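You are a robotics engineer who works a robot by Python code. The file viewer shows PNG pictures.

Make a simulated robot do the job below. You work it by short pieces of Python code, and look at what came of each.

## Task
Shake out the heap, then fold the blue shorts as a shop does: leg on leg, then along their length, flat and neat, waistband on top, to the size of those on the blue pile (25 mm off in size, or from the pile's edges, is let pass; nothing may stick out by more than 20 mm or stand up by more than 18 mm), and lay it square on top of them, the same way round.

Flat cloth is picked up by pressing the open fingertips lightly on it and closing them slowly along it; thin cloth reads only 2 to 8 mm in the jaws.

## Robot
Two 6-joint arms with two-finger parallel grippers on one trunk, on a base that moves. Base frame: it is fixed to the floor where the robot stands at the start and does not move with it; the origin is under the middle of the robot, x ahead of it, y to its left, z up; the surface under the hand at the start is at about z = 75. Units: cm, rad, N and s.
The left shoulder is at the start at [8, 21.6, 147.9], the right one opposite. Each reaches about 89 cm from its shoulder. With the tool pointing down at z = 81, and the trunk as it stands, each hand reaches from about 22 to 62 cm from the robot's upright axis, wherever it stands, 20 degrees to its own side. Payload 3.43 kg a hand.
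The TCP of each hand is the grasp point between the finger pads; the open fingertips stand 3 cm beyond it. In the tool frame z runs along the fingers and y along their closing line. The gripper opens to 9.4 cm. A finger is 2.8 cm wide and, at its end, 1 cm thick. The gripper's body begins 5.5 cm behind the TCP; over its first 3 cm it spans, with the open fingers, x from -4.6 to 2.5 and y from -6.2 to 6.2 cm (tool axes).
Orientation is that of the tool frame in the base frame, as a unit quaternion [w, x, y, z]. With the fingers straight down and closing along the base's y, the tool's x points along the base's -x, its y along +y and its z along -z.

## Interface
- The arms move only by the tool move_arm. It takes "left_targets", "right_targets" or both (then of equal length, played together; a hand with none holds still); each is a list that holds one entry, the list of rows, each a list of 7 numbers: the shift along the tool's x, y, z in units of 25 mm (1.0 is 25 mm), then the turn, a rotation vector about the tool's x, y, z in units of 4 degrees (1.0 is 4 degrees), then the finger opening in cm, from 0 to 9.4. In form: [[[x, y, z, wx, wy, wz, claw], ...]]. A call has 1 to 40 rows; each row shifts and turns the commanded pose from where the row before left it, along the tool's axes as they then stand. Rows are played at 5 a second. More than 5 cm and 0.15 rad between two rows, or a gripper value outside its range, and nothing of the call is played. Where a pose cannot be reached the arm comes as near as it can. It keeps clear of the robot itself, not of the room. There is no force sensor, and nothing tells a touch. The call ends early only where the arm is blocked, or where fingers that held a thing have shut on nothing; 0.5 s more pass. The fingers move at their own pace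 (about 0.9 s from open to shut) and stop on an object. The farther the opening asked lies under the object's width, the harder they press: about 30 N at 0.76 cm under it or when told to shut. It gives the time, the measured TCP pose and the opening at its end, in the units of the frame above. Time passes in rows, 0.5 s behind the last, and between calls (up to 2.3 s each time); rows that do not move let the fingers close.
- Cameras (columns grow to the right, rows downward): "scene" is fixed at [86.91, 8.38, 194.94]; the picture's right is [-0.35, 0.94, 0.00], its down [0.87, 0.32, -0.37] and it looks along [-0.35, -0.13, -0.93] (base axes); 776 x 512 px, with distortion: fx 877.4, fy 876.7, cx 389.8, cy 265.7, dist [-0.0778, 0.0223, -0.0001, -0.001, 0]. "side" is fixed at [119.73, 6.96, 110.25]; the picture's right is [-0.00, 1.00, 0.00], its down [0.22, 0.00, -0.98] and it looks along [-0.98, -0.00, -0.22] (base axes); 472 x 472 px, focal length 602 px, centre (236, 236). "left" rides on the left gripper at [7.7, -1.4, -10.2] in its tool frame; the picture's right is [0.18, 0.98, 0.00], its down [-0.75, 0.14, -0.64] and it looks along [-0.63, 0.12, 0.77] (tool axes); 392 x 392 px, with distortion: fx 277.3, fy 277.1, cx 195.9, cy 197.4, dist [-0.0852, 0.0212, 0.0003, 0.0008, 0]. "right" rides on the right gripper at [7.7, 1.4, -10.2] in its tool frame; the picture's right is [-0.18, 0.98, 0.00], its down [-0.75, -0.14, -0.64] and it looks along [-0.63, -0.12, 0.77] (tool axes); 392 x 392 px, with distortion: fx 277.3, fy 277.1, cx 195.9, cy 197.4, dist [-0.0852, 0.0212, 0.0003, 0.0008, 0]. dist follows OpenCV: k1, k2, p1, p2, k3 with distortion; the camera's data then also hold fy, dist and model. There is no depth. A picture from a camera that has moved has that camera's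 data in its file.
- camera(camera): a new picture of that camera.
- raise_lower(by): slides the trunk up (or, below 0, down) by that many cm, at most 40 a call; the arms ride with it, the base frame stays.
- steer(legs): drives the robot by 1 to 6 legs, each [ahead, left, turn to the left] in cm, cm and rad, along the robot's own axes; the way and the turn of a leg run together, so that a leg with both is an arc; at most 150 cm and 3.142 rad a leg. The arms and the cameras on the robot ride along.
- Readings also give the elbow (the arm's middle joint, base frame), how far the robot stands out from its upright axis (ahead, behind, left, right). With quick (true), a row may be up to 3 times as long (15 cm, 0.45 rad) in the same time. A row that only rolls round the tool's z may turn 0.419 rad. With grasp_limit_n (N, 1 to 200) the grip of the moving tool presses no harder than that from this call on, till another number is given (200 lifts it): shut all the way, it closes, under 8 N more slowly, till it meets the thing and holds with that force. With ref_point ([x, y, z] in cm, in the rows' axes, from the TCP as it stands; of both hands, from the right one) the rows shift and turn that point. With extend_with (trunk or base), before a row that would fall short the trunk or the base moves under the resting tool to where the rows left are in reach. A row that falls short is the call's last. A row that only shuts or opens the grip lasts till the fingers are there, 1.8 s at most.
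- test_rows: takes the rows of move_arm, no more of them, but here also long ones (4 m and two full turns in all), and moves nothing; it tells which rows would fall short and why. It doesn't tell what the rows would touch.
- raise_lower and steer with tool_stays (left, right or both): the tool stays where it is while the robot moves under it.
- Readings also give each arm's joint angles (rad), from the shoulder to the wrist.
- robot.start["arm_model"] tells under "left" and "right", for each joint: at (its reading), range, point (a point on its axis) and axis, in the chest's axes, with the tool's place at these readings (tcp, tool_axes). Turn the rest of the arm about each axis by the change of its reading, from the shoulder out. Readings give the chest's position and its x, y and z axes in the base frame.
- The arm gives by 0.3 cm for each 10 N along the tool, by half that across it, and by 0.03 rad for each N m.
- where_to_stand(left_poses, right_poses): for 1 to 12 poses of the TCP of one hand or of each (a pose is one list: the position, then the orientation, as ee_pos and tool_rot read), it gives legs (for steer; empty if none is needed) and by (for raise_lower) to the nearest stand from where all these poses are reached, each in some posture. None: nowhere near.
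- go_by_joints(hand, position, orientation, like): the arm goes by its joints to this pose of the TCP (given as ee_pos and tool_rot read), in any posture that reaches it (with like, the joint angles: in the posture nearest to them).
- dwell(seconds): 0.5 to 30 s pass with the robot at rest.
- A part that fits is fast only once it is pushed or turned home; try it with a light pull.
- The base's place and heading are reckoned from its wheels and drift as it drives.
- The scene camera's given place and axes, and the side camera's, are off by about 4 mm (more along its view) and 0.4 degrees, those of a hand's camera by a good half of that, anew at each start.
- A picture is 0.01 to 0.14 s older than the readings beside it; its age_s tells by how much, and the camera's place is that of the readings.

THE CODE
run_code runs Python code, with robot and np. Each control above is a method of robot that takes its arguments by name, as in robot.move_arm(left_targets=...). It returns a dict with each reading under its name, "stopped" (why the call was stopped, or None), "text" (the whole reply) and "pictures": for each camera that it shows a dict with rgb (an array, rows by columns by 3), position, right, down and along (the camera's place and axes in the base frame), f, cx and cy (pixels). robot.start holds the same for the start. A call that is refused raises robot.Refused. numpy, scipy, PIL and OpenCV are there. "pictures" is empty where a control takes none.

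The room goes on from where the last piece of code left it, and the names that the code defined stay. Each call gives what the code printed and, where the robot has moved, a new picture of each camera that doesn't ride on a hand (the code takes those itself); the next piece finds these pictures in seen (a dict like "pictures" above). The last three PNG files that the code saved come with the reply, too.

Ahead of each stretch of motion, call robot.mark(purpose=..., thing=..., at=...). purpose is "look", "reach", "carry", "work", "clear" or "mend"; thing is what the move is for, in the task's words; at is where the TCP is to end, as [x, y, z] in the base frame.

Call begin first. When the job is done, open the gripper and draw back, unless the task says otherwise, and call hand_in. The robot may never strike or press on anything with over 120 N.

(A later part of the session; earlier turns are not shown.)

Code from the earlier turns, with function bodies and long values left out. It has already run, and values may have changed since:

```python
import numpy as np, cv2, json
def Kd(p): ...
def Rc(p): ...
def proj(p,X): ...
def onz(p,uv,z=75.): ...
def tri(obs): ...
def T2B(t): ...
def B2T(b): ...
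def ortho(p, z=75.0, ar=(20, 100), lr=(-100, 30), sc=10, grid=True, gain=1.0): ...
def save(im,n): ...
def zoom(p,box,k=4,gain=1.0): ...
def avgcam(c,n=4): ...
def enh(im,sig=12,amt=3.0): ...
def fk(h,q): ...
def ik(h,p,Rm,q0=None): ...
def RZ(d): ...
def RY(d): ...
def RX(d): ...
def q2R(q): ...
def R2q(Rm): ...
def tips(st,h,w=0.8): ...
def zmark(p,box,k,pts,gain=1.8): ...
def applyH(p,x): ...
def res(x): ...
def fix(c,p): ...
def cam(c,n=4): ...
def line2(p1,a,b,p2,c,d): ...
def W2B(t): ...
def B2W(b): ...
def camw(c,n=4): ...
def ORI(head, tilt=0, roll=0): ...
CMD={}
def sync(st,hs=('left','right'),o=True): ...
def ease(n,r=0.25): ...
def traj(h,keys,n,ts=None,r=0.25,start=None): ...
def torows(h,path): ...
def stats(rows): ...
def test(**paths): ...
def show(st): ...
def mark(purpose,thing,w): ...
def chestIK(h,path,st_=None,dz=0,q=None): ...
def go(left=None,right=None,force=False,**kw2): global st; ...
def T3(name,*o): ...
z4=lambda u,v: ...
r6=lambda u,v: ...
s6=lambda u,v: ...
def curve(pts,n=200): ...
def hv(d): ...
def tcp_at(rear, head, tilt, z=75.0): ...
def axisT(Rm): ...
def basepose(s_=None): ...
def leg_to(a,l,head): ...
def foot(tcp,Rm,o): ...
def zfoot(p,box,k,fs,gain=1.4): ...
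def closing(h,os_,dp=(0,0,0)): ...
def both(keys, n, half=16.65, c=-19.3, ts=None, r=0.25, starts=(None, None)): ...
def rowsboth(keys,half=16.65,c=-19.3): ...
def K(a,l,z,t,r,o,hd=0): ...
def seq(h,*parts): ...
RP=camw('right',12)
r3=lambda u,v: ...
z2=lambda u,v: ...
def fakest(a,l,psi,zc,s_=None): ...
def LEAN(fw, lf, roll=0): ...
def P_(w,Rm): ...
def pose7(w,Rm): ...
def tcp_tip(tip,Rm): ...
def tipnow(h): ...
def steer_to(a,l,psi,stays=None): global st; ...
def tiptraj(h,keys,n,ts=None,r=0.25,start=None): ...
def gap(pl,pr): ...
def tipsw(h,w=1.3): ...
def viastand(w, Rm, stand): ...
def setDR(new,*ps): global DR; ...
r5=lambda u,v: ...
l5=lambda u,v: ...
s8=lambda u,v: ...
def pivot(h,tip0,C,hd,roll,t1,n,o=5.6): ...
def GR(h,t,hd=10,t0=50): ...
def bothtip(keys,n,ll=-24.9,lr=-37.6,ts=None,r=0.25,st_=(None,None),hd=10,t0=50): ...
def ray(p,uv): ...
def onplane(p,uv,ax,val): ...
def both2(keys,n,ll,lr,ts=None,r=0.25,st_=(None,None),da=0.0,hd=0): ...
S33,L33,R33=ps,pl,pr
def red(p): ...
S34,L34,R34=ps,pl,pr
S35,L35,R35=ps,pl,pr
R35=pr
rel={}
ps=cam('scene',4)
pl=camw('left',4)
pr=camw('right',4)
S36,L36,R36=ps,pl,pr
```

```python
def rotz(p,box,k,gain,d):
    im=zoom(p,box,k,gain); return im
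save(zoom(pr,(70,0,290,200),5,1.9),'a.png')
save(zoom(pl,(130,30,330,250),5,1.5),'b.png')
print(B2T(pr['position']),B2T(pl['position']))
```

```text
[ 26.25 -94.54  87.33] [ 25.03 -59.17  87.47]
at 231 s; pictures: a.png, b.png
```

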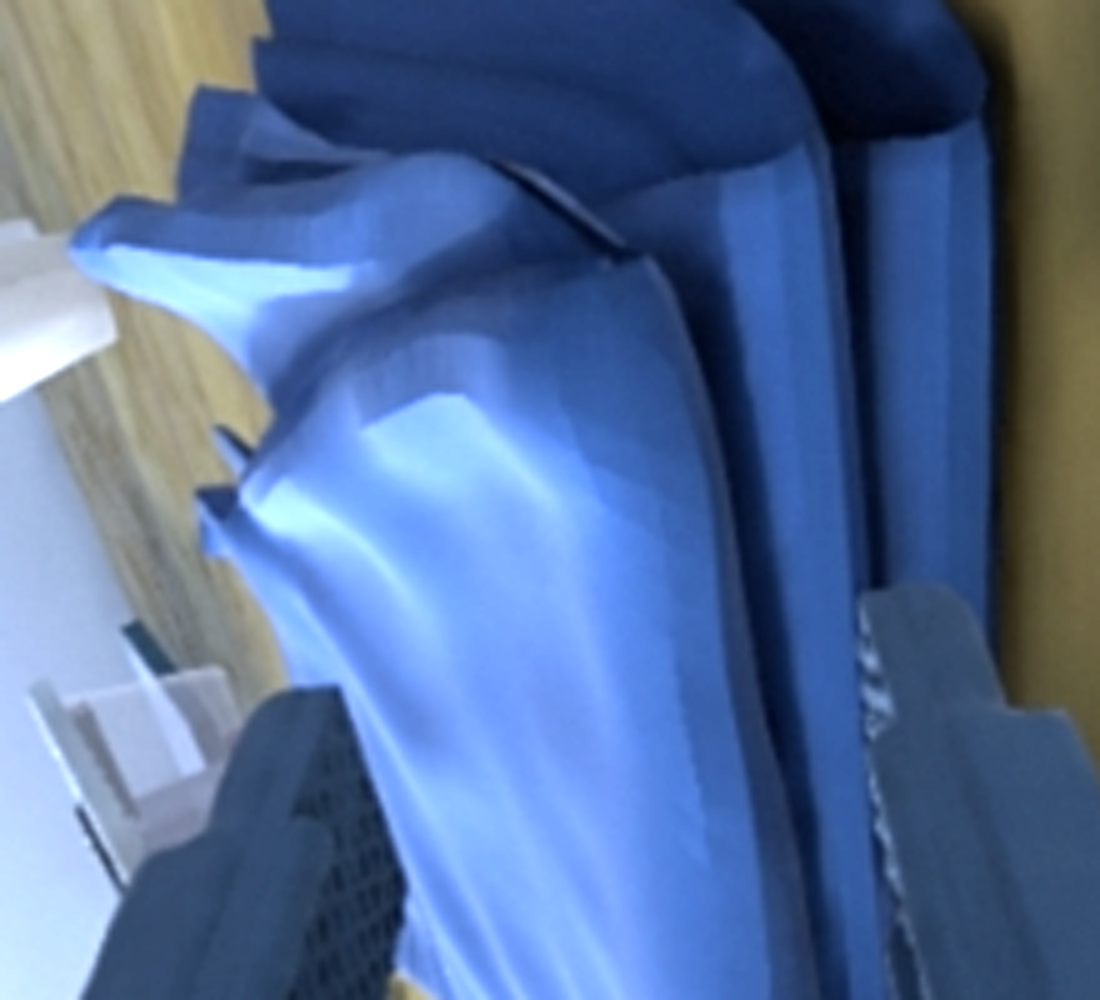

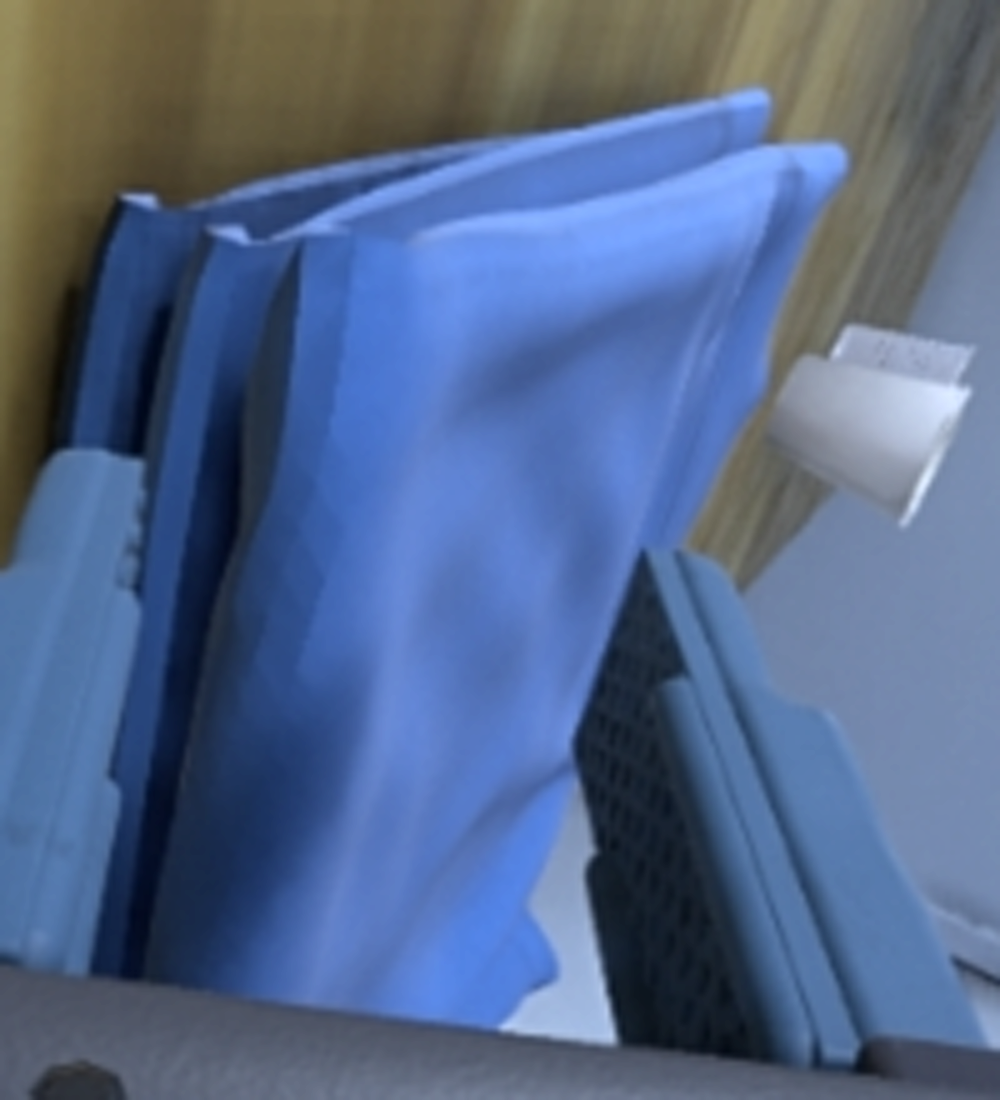

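```python
T3('upper hem corner',(R36,[84.0,48.6]),(L36,[240.6,224.6]))
T3('mine far left',(L36,[130+848/5-.4,30+155/5-.4]),(S36,[67.5,477]))
T3('mine near left',(L36,[130+305/5-.4,30+236/5-.4]),(S36,[95,281]))
for a in (64,66,67.5): print(a,'band right',onplane(R36,[[70+197/5,493/5],[70+215/5,428/5]],0,a))
for a in (41,43,45): print(a,'loop top',onplane(R36,[[70+460/5,395/5],[70+450/5,150/5]],0,a))
```

```text
upper hem corner [ 61.14 -89.79  81.83] [0.16, 0.16]
mine far left [ 67.74 -64.35  79.77] [0.11, 0.11]
mine near left [ 40.17 -63.69  79.02] [0.0, 0.0]
64 band right [[ 64.   -82.83  80.45]
 [ 64.   -84.23  79.4 ]]
66 band right [[ 66.   -82.21  80.09]
 [ 66.   -83.68  78.98]]
67.5 band right [[ 67.5  -81.74  79.81]
 [ 67.5  -83.27  78.67]]
41 loop top [[ 41.   -89.95  81.53]
 [ 41.   -92.3   80.99]]
43 loop top [[ 43.   -89.32  80.75]
 [ 43.   -92.    80.13]]
45 loop top [[ 45.   -88.7   79.96]
 [ 45.   -91.7   79.28]]
at 231 s; pictures: none, as the robot has not moved
```

```python
hl=tiptraj('left',[([40,-66.5,87],ORI(1,45,-90),6.5),([50,-66.5,92],ORI(0,8,-90),9.4)],13)
hr=tiptraj('right',[([40.5,-87.5,87],ORI(1,45,90),6.5),([53,-89.5,92],ORI(0,8,90),9.4)],13)
print(chestIK('left',hl)[-1],chestIK('right',hr)[-1],stats(torows('left',hl)))
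mark('reach','blue shorts: pat flat on the pile',B2W(hr[-1][0]))
go(left=hl,right=hr)
ps=cam('scene',4); pl=camw('left',4); pr=camw('right',4)
S37,L37,R37=ps,pl,pr
save(np.hstack([zoom(pl,(0,0,392,392),2,1.2),zoom(pr,(0,0,392,392),2,1.5)]),'b.png')
save(np.hstack([ortho(pr,78.8,(35,72),(-98,-60),20,gain=1.5),ortho(pl,78.8,(35,72),(-98,-60),20,gain=1.3)]),'c.png')
```

```text
[-0.27  0.5   1.39 -0.04 -1.75 -1.3   0.  ] [-0.11  0.54  1.31 -0.02 -1.72 -1.46  0.  ] (np.float64(1.88), np.float64(0.084))
left W [ 49.53 -66.6   95.02] err [-0.06 -0.1   0.05] rot err 0.3 open 9.39 q [-0.278, 0.499, 0.0, 1.391, -0.044, -1.759, -1.3]
right W [ 52.58 -89.74  95.04] err [-0.01 -0.24  0.07] rot err 0.5 open 9.39 q [-0.108, 0.543, 0.0, 1.319, -0.009, -1.723, -1.464]
clock 234.9 chest [-11.25 -73.85 138.91] stopped None
["left joints allow a turn about the tool's z of: [1.571, -4.189]", "right joints allow a turn about the tool's z of: [4.363, -1.396]"]
at 235 s; pictures: scene, side, b.png, c.png
```

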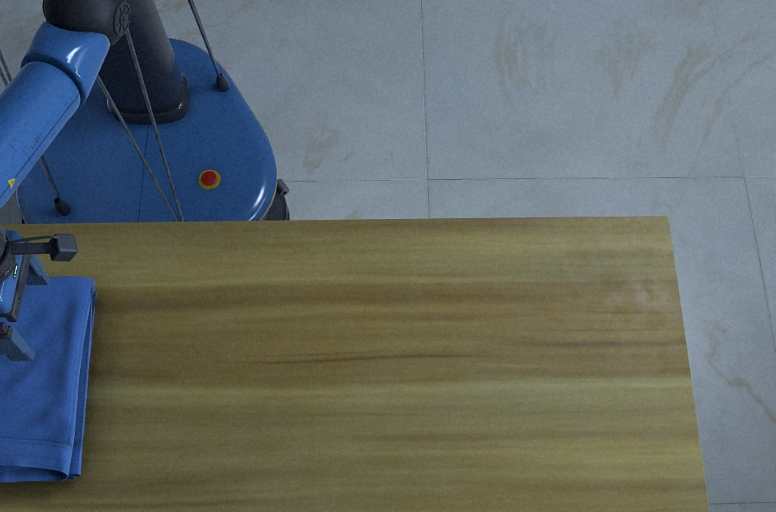

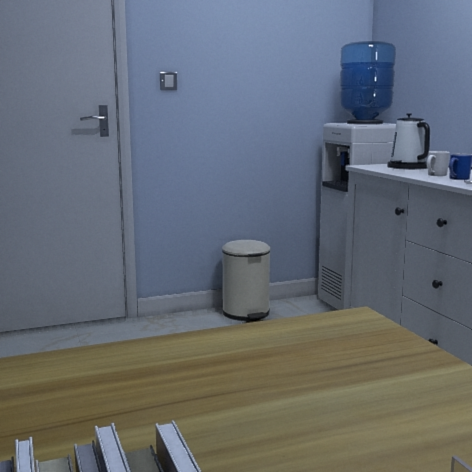

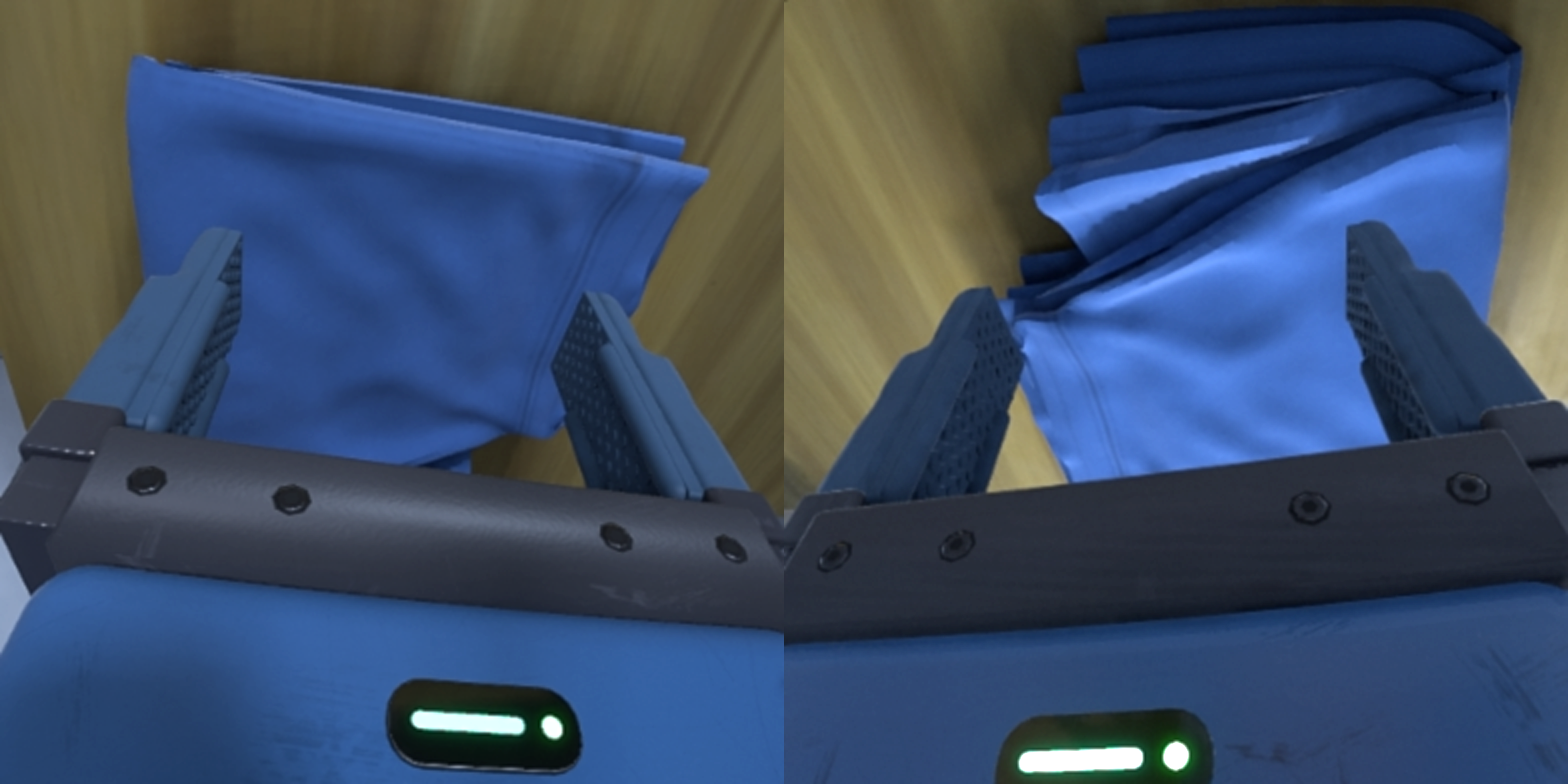

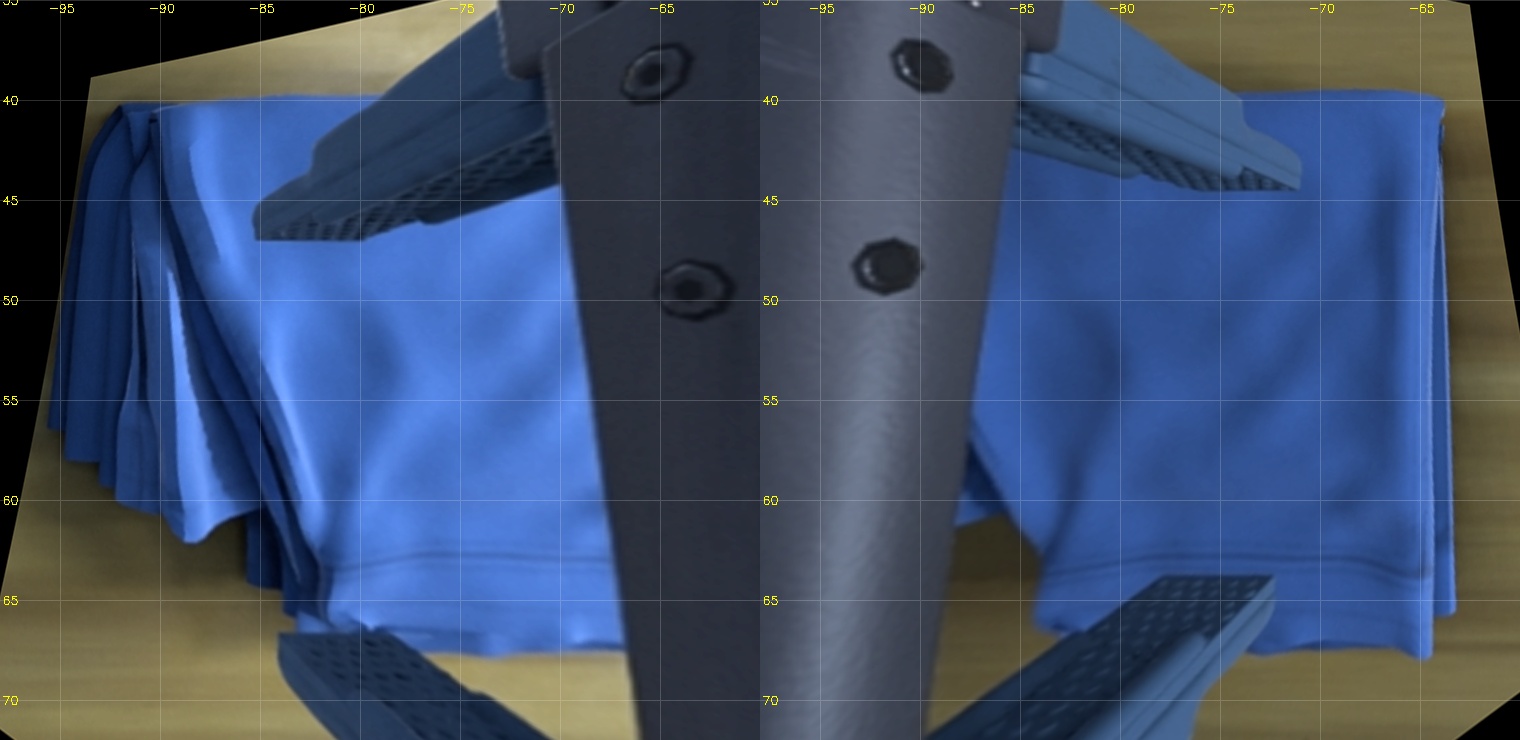

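```python
pr=camw('right',8); R37=pr
save(zoom(pr,(100,0,380,200),5,1.9),'a.png')
save(zoom(pl,(50,15,365,245),5,1.6),'b.png')
print(B2T(pr['position']),B2T(pl['position']))
```

```text
[ 49.51 -97.36 104.74] [ 46.2  -58.91 105.08]
at 235 s; pictures: a.png, b.png
```

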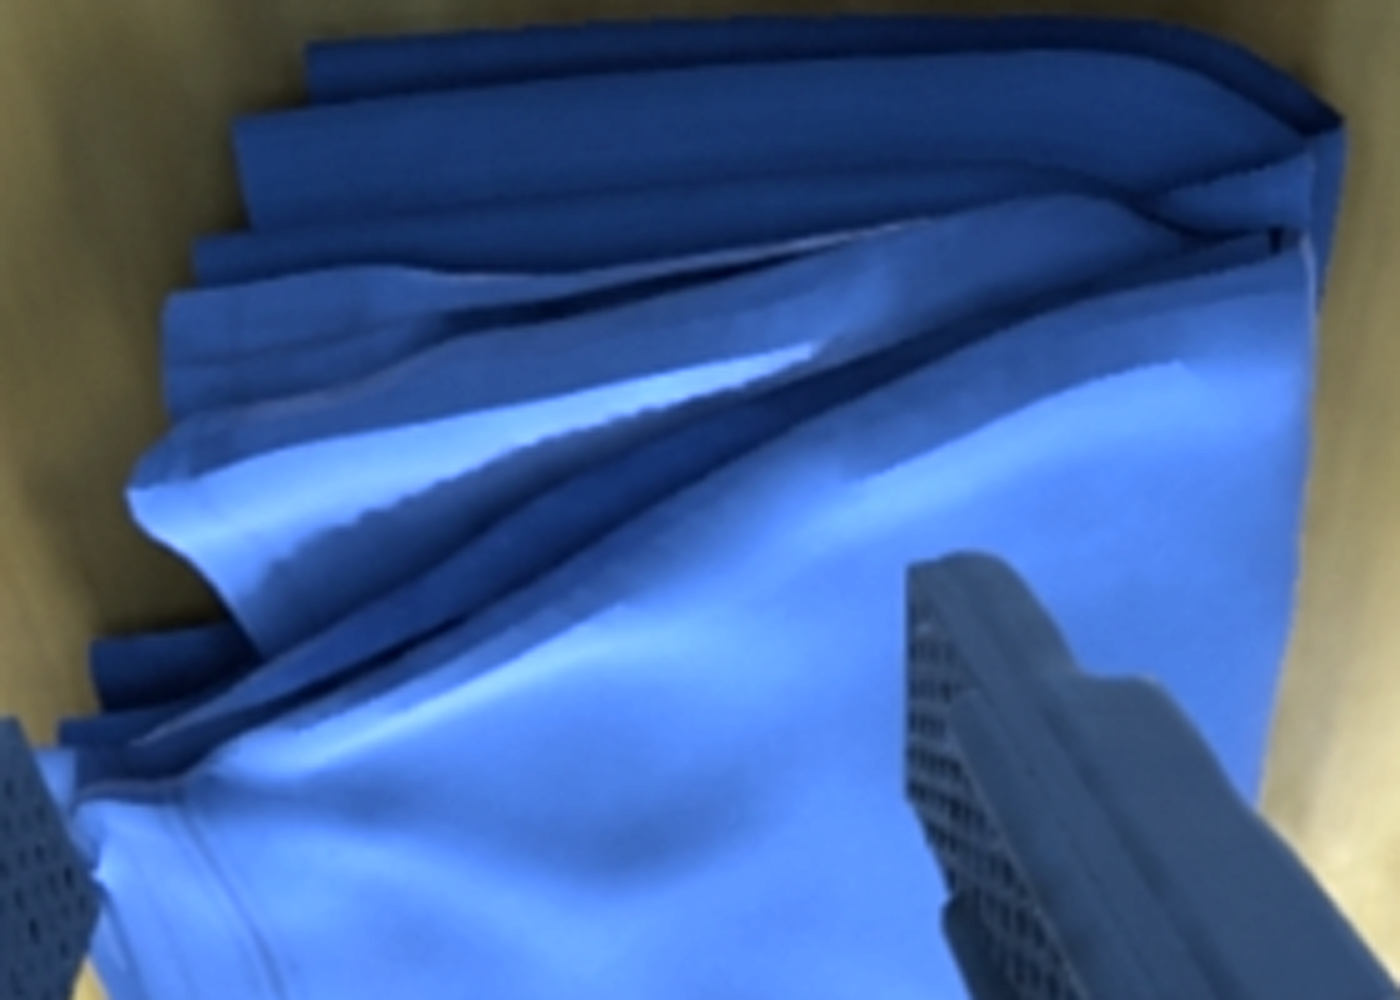

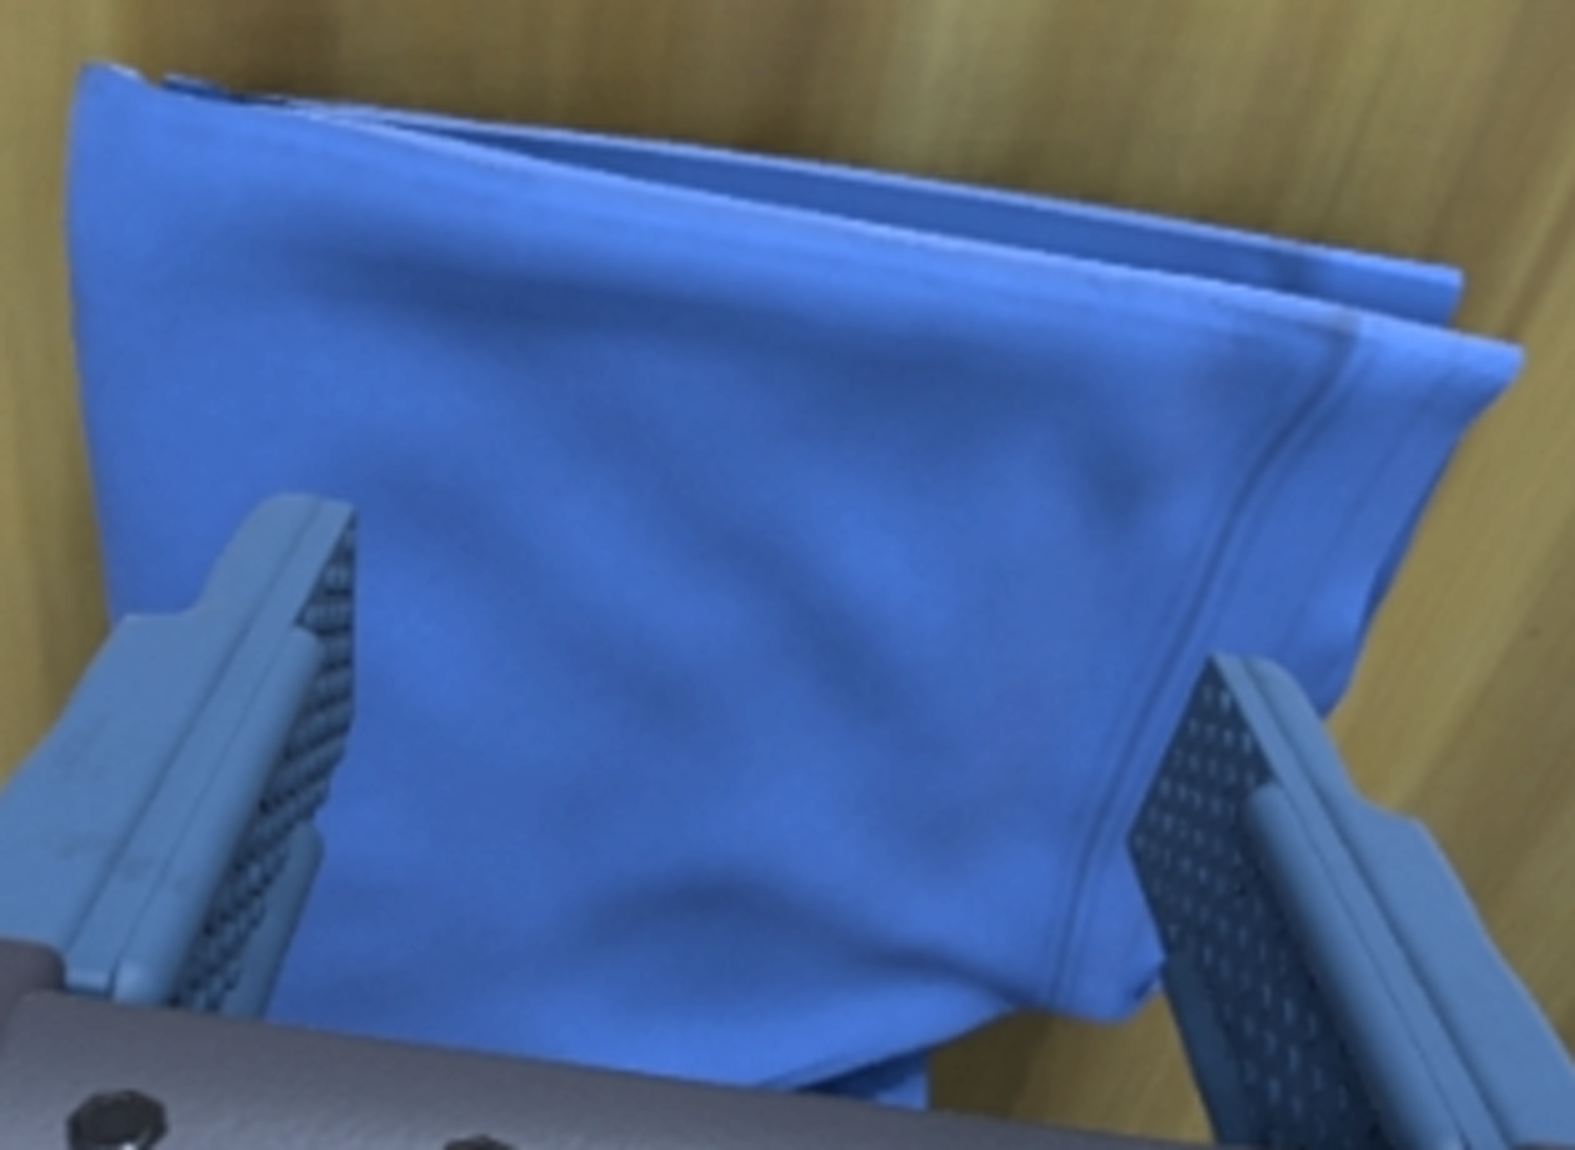

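```python
def zp(box,k,x,y): return [box[0]+(x+.5)/k-.5,box[1]+(y+.5)/k-.5]
b36,b37=(70,0),(100,0)
for nm,u,v in [('pile top hem',(253,40),(190,245)),('lower hem',(197,88),(163,297)),('upper hem',(70,247),(125,493)),('upper hem 2',(120,197),(185,420)),('near right',(645,258),(1303,235)),('ridge a',(460,395),(1180,362)),('ridge b',(365,428),(850,480)),('sliver tip',(365,262),(815,347)),('band ridge',(240,495),(215,755)),('bulge',(440,150),(1060,195)),('pile near right',(805,143),(1310,150)),('band corner',(197,493),(78,797)),('band low',(215,428),(75,750))]:
    T3(nm,(R36,zp(b36,5,*u)),(R37,zp(b37,5,*v)))
T3('far left',(L37,zp((50,15),5,1522,348)),(L36,zp((130,30),5,848,155)),(S37,[67.5,477]))
T3('pile far left',(L37,zp((50,15),5,1462,272)),(L36,zp((130,30),5,768,95)),(S37,[80.4,474.5]))
T3('near left',(L37,zp((50,15),5,85,62)),(L36,zp((130,30),5,305,236)),(S37,[95,281]))
T3('band seam left',(L37,zp((50,15),5,1355,318)),(L36,zp((130,30),5,785,150)))
```

```text
pile top hem [ 60.08 -92.63  76.7 ] [0.02, 0.02]
lower hem [ 60.36 -92.06  78.1 ] [0.03, 0.03]
upper hem [ 60.65 -89.79  81.81] [0.04, 0.04]
upper hem 2 [ 59.62 -90.53  80.62] [0.04, 0.04]
near right [ 40.74 -90.63  79.16] [0.14, 0.14]
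ridge a [ 42.91 -89.3   80.82] [0.08, 0.08]
ridge b [ 48.11 -87.77  80.49] [0.04, 0.04]
sliver tip [ 48.58 -89.93  79.61] [0.12, 0.12]
band ridge [ 61.63 -83.18  79.91] [0.01, 0.01]
bulge [ 44.65 -91.75  79.6 ] [0.07, 0.07]
pile near right [ 40.16 -91.44  77.26] [0.1, 0.1]
band corner [ 65.02 -82.63  80.28] [0.05, 0.05]
band low [ 65.19 -83.68  79.3 ] [0.31, 0.31]
far left [ 67.52 -64.35  79.6 ] [0.31, 0.26, 0.21]
pile far left [ 66.95 -63.52  77.19] [0.15, 0.14, 0.12]
near left [ 40.12 -63.71  79.04] [0.08, 0.04, 0.06]
band seam left [ 63.55 -64.37  79.03] [0.09, 0.09]
at 235 s; pictures: none, as the robot has not moved
```

```python
mark('work','blue shorts: pat the raised hem flat',[54,-90.5,81.4])
st=robot.raise_lower(by=-9); sync(st,o=False); show(st)
VL,VR=ORI(0,0,-90),ORI(0,0,90)
pr_=tiptraj('right',[([56.2,-88.8,83.0],VR,4.8),([56.4,-89.0,81.7],VR,4.8),([56.4,-89.9,80.5],VR,4.8),([56.4,-90.3,79.5],VR,4.8),([56.4,-90.5,78.35],VR,4.8)],10,ts=[.35,.5,.68,.83,1])
pl_=tiptraj('left',[([51.0,-66.2,82.0],VL,9.4),([51.0,-66.0,78.85],VL,9.4)],10,ts=[.4,1])
print(chestIK('left',pl_)[[0,4,-1]],chestIK('right',pr_)[[0,4,-1]])
go(left=pl_,right=pr_)
ps=cam('scene',3); pl=camw('left',3); pr=camw('right',3)
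save(np.hstack([zoom(pl,(0,0,392,392),2,1.2),zoom(pr,(0,0,392,392),2,1.7)]),'b.png')
```

```text
left W [ 49.51 -66.6   86.15] err [0. 0. 0.] rot err 0.0 open 9.39 q [-0.278, 0.499, 0.0, 1.393, -0.044, -1.759, -1.3]
right W [ 52.58 -89.72  86.16] err [0. 0. 0.] rot err 0.0 open 9.39 q [-0.108, 0.543, 0.0, 1.319, -0.009, -1.723, -1.464]
clock 236.6 chest [-11.29 -73.85 129.96] stopped None
[[-0.27  0.52  1.36 -0.04 -1.76 -1.3   0.  ]
 [-0.25  0.62  1.14  0.   -1.76 -1.32  0.  ]
 [-0.24  0.62  1.06  0.   -1.68 -1.32  0.  ]] [[-0.11  0.58  1.26 -0.01 -1.72 -1.46  0.  ]
 [-0.11  0.78  0.85 -0.   -1.63 -1.46  0.  ]
 [-0.09  0.8   0.72 -0.   -1.52 -1.49  0.  ]]
left W [ 51.01 -66.05  82.12] err [ 0.01 -0.05  0.27] rot err 0.1 open 9.35 q [-0.244, 0.62, 0.0, 1.065, 0.0, -1.682, -1.321]
right W [ 56.42 -90.43  81.72] err [0.02 0.07 0.37] rot err 0.7 open 4.79 q [-0.086, 0.791, 0.0, 0.738, 0.002, -1.522, -1.496]
clock 239.0 chest [-11.47 -73.81 129.98] stopped None
["left joints allow a turn about the tool's z of: [1.571, -4.189]", "right joints allow a turn about the tool's z of: [4.363, -1.396]"]
at 239 s; pictures: scene, side, b.png
```

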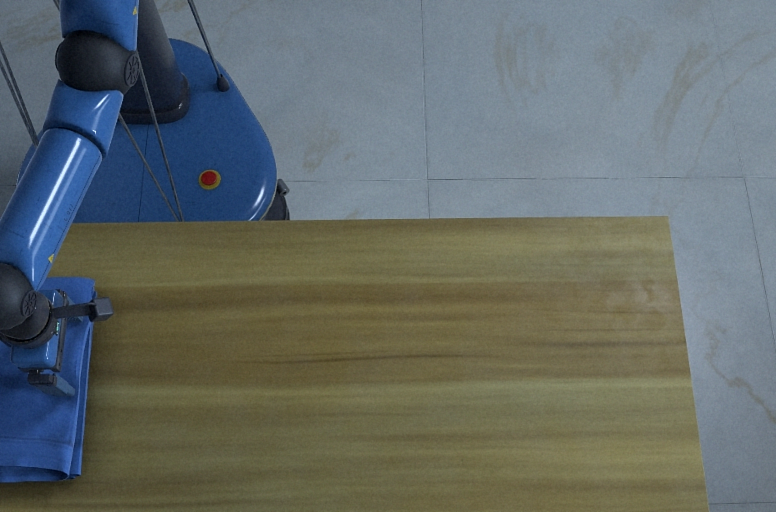

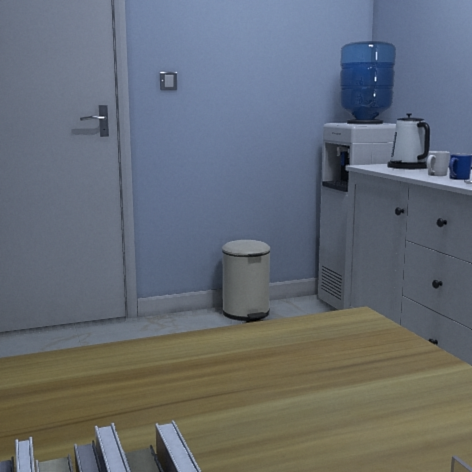

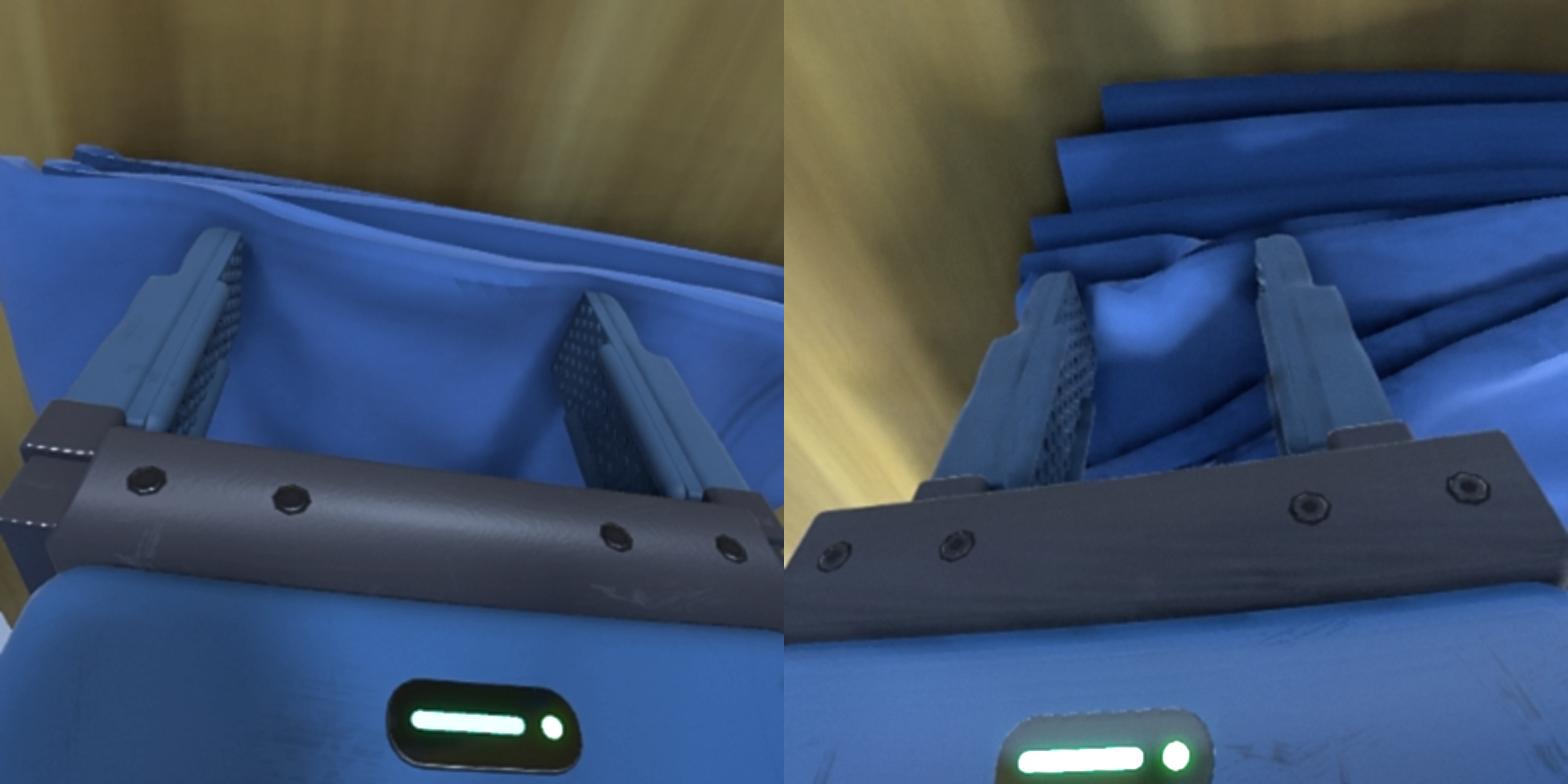

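```python
pr_=tiptraj('right',[([56.4,-90.5,80.5],VR,4.8),([54.5,-90.0,84.5],VR,4.8)],5)
pl_=tiptraj('left',[([51.0,-66.0,81.0],VL,9.4),([48.5,-67.5,84.5],VL,6.5)],5)
go(left=pl_,right=pr_)
ps=cam('scene',3); pl=camw('left',4); pr=camw('right',4)
S38,L38,R38=ps,pl,pr
save(np.hstack([zoom(pl,(0,0,392,392),2,1.2),zoom(pr,(0,0,392,392),2,1.7)]),'b.png')
save(zoom(pr,(80,20,392,230),4,1.9),'a.png')
```

```text
left W [ 48.48 -67.5   87.43] err [-0.02 -0.   -0.07] rot err 0.4 open 6.46 q [-0.283, 0.565, 0.0, 1.33, 0.0, -1.892, -1.292]
right W [ 54.44 -90.    87.44] err [-0.06 -0.   -0.06] rot err 0.5 open 4.79 q [-0.098, 0.7, 0.0, 1.091, 0.0, -1.787, -1.484]
clock 240.4 chest [-11.28 -73.85 129.96] stopped None
["left joints allow a turn about the tool's z of: [1.571, -4.189]", "right joints allow a turn about the tool's z of: [4.363, -1.396]"]
at 240 s; pictures: scene, side, b.png, a.png
```

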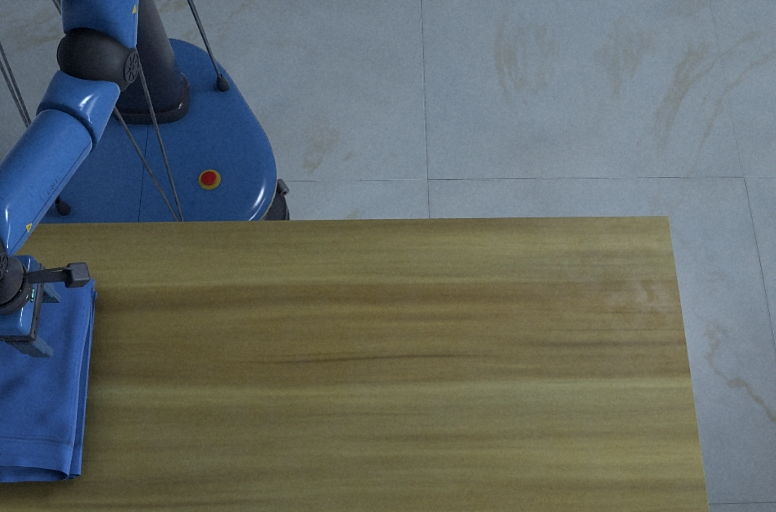

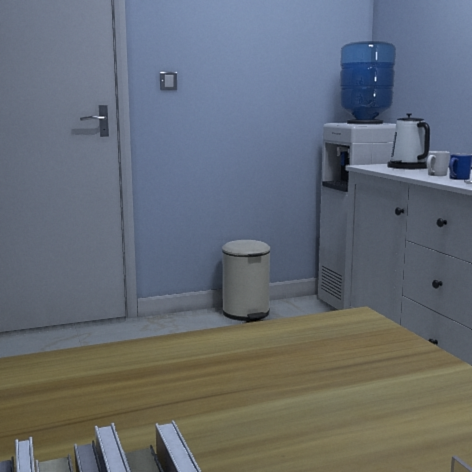

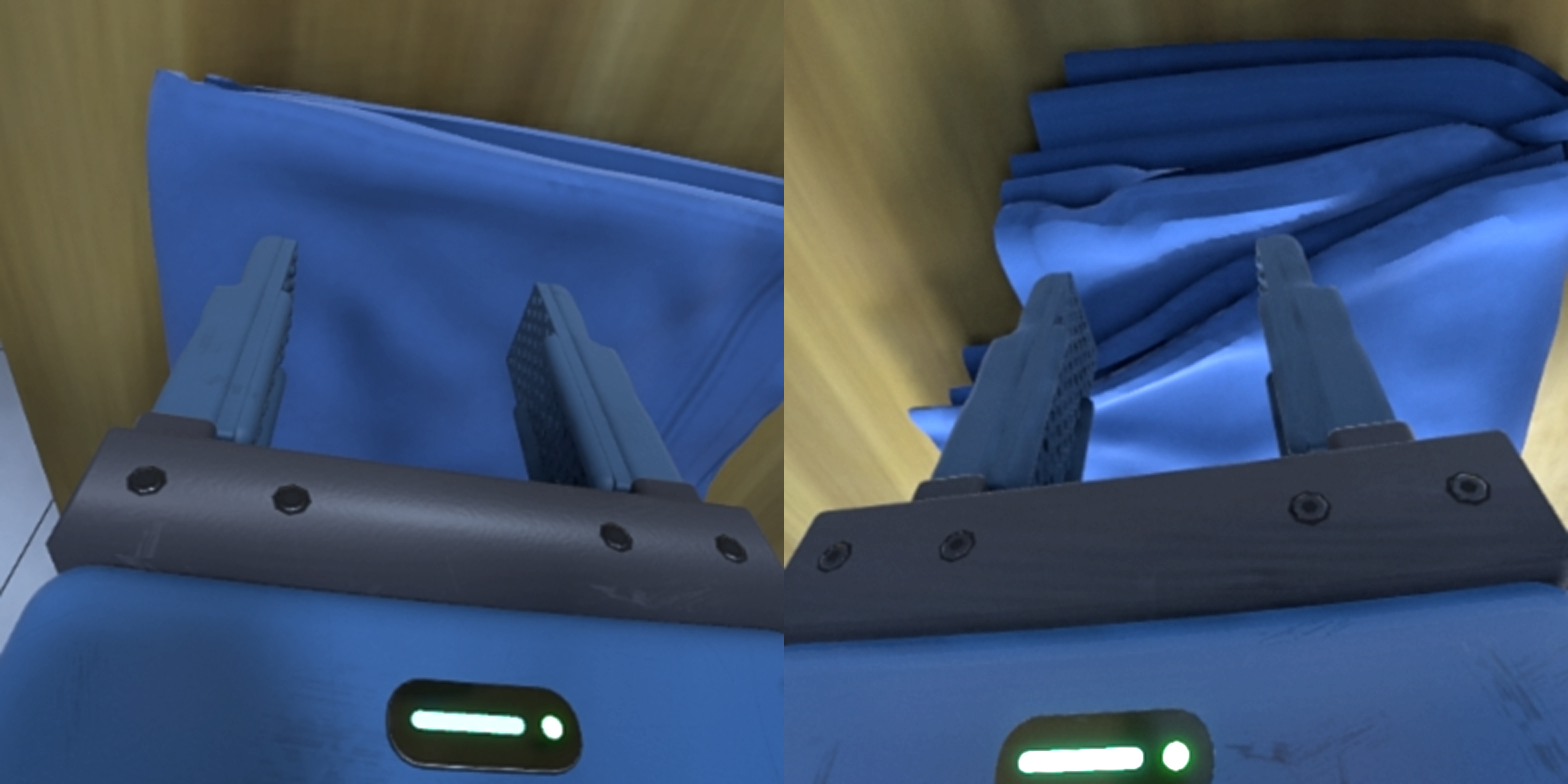

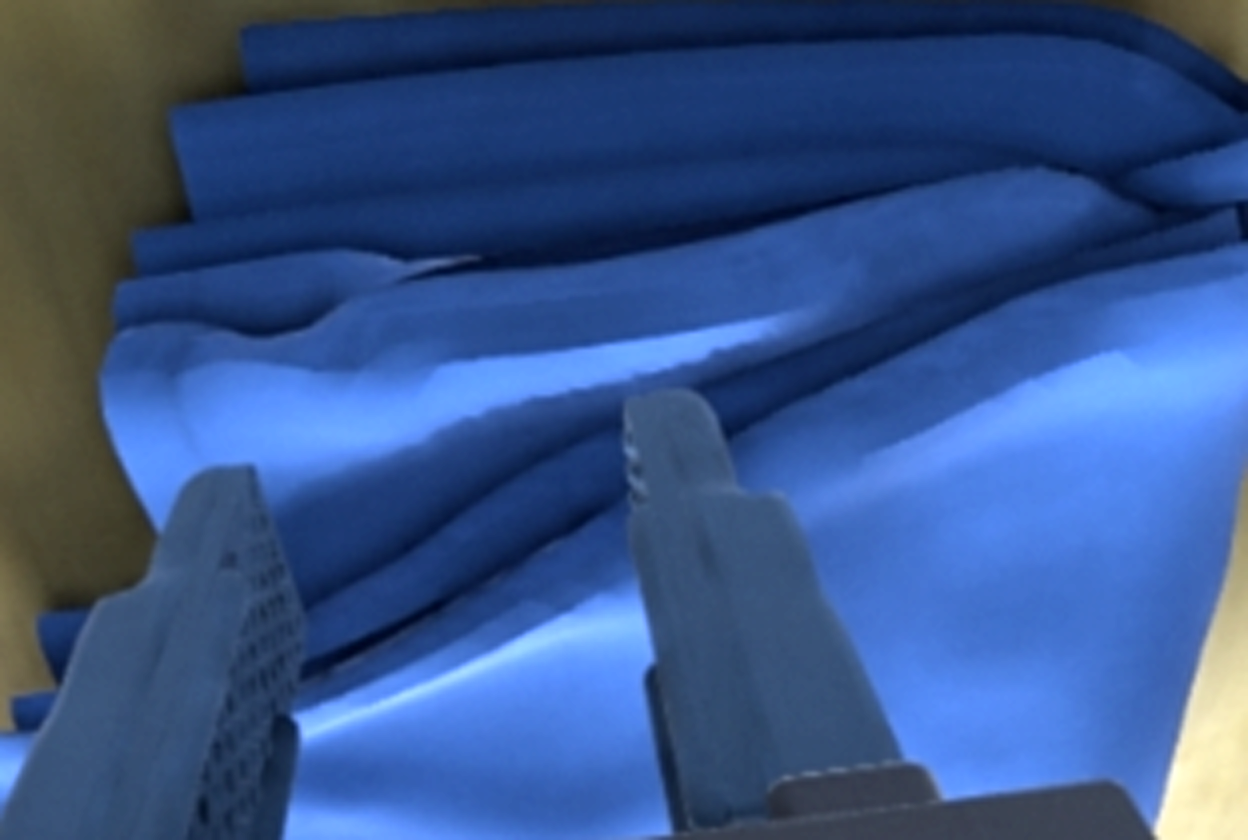

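```python
TL=ORI(0,10,-90)
pr_=tiptraj('right',[([46.5,-88.6,82.6],VR,4.2)],6)
pl_=tiptraj('left',[([42.0,-72.0,82.8],TL,0.6)],6)
print(chestIK('left',pl_)[[0,3,-1]],chestIK('right',pr_)[[0,3,-1]])
pr2=tiptraj('right',[([45.4,-88.7,81.0],VR,4.2),([45.4,-89.0,79.0],VR,4.2)],5,start=pr_[-1])
pl2=tiptraj('left',[([41.7,-72.3,81.2],TL,0.6),([41.5,-72.3,79.15],TL,0.6)],5,start=pl_[-1])
print(chestIK('left',pl2)[[0,3,-1]],chestIK('right',pr2)[[0,3,-1]])
test(left=pl_+pl2,right=pr_+pr2)
```

```text
[[-0.3   0.54  1.37 -0.01 -1.89 -1.27  0.  ]
 [-0.39  0.39  1.58 -0.05 -1.85 -1.19  0.  ]
 [-0.44  0.32  1.66 -0.08 -1.82 -1.15  0.  ]] [[-0.1   0.68  1.13 -0.   -1.8  -1.47  0.  ]
 [-0.13  0.52  1.36 -0.   -1.88 -1.45  0.  ]
 [-0.14  0.45  1.46 -0.   -1.91 -1.43  0.  ]]
[[-0.45  0.32  1.65 -0.08 -1.81 -1.15  0.  ]
 [-0.45  0.29  1.6  -0.08 -1.73 -1.13  0.  ]
 [-0.45  0.29  1.59 -0.08 -1.72 -1.13  0.  ]] [[-0.14  0.44  1.47 -0.   -1.91 -1.43  0.  ]
 [-0.14  0.4   1.44 -0.   -1.84 -1.44  0.  ]
 [-0.13  0.4   1.43 -0.   -1.83 -1.44  0.  ]]
left_targets 11 (np.float64(1.75), np.float64(0.036))
right_targets 11 (np.float64(1.71), np.float64(0.0))
every row is in reach
at 240 s; pictures: scene, side
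```

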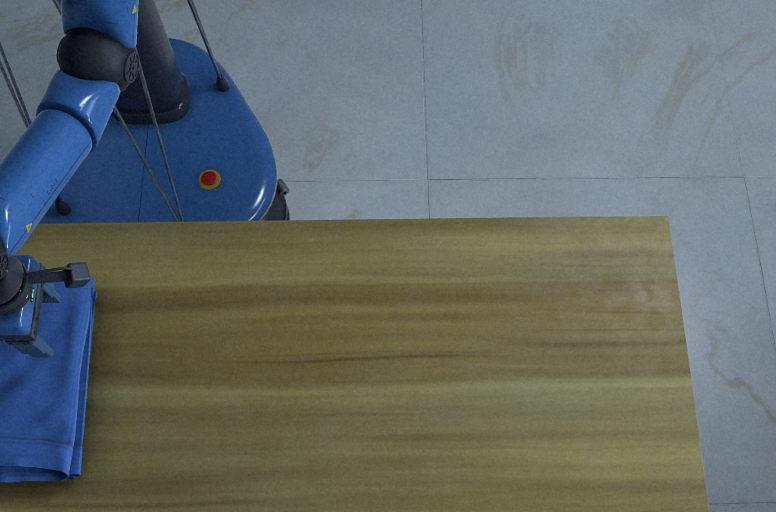

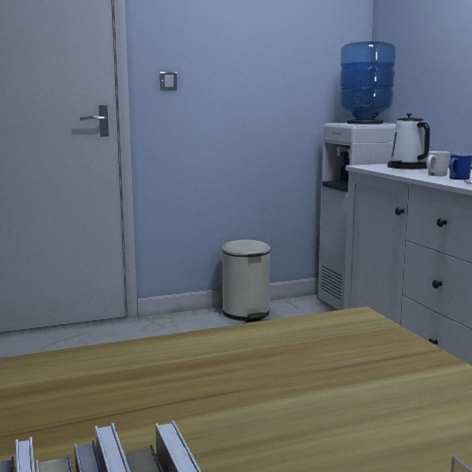

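```python
mark('work','blue shorts: pat the length fold flat',[45.4,-89,82])
go(left=pl_,right=pr_)
ps=cam('scene',3); pl=camw('left',5); pr=camw('right',5)
S39,L39,R39=ps,pl,pr
save(zoom(pl,(0,20,392,240),4,1.5),'b.png')
save(zoom(pr,(0,20,350,240),4,1.9),'a.png')
```

```text
left W [ 41.48 -71.95  85.66] err [-0.    0.05 -0.09] rot err 0.4 open 0.61 q [-0.442, 0.318, 0.0, 1.66, -0.077, -1.815, -1.155]
right W [ 46.45 -88.57  85.46] err [-0.05  0.03 -0.14] rot err 0.4 open 4.22 q [-0.14, 0.452, 0.0, 1.456, 0.0, -1.911, -1.44]
clock 242.6 chest [-11.28 -73.85 129.96] stopped None
["left joints allow a turn about the tool's z of: [1.745, -4.014]", "right joints allow a turn about the tool's z of: [4.363, -1.571]"]
at 243 s; pictures: scene, side, b.png, a.png
```

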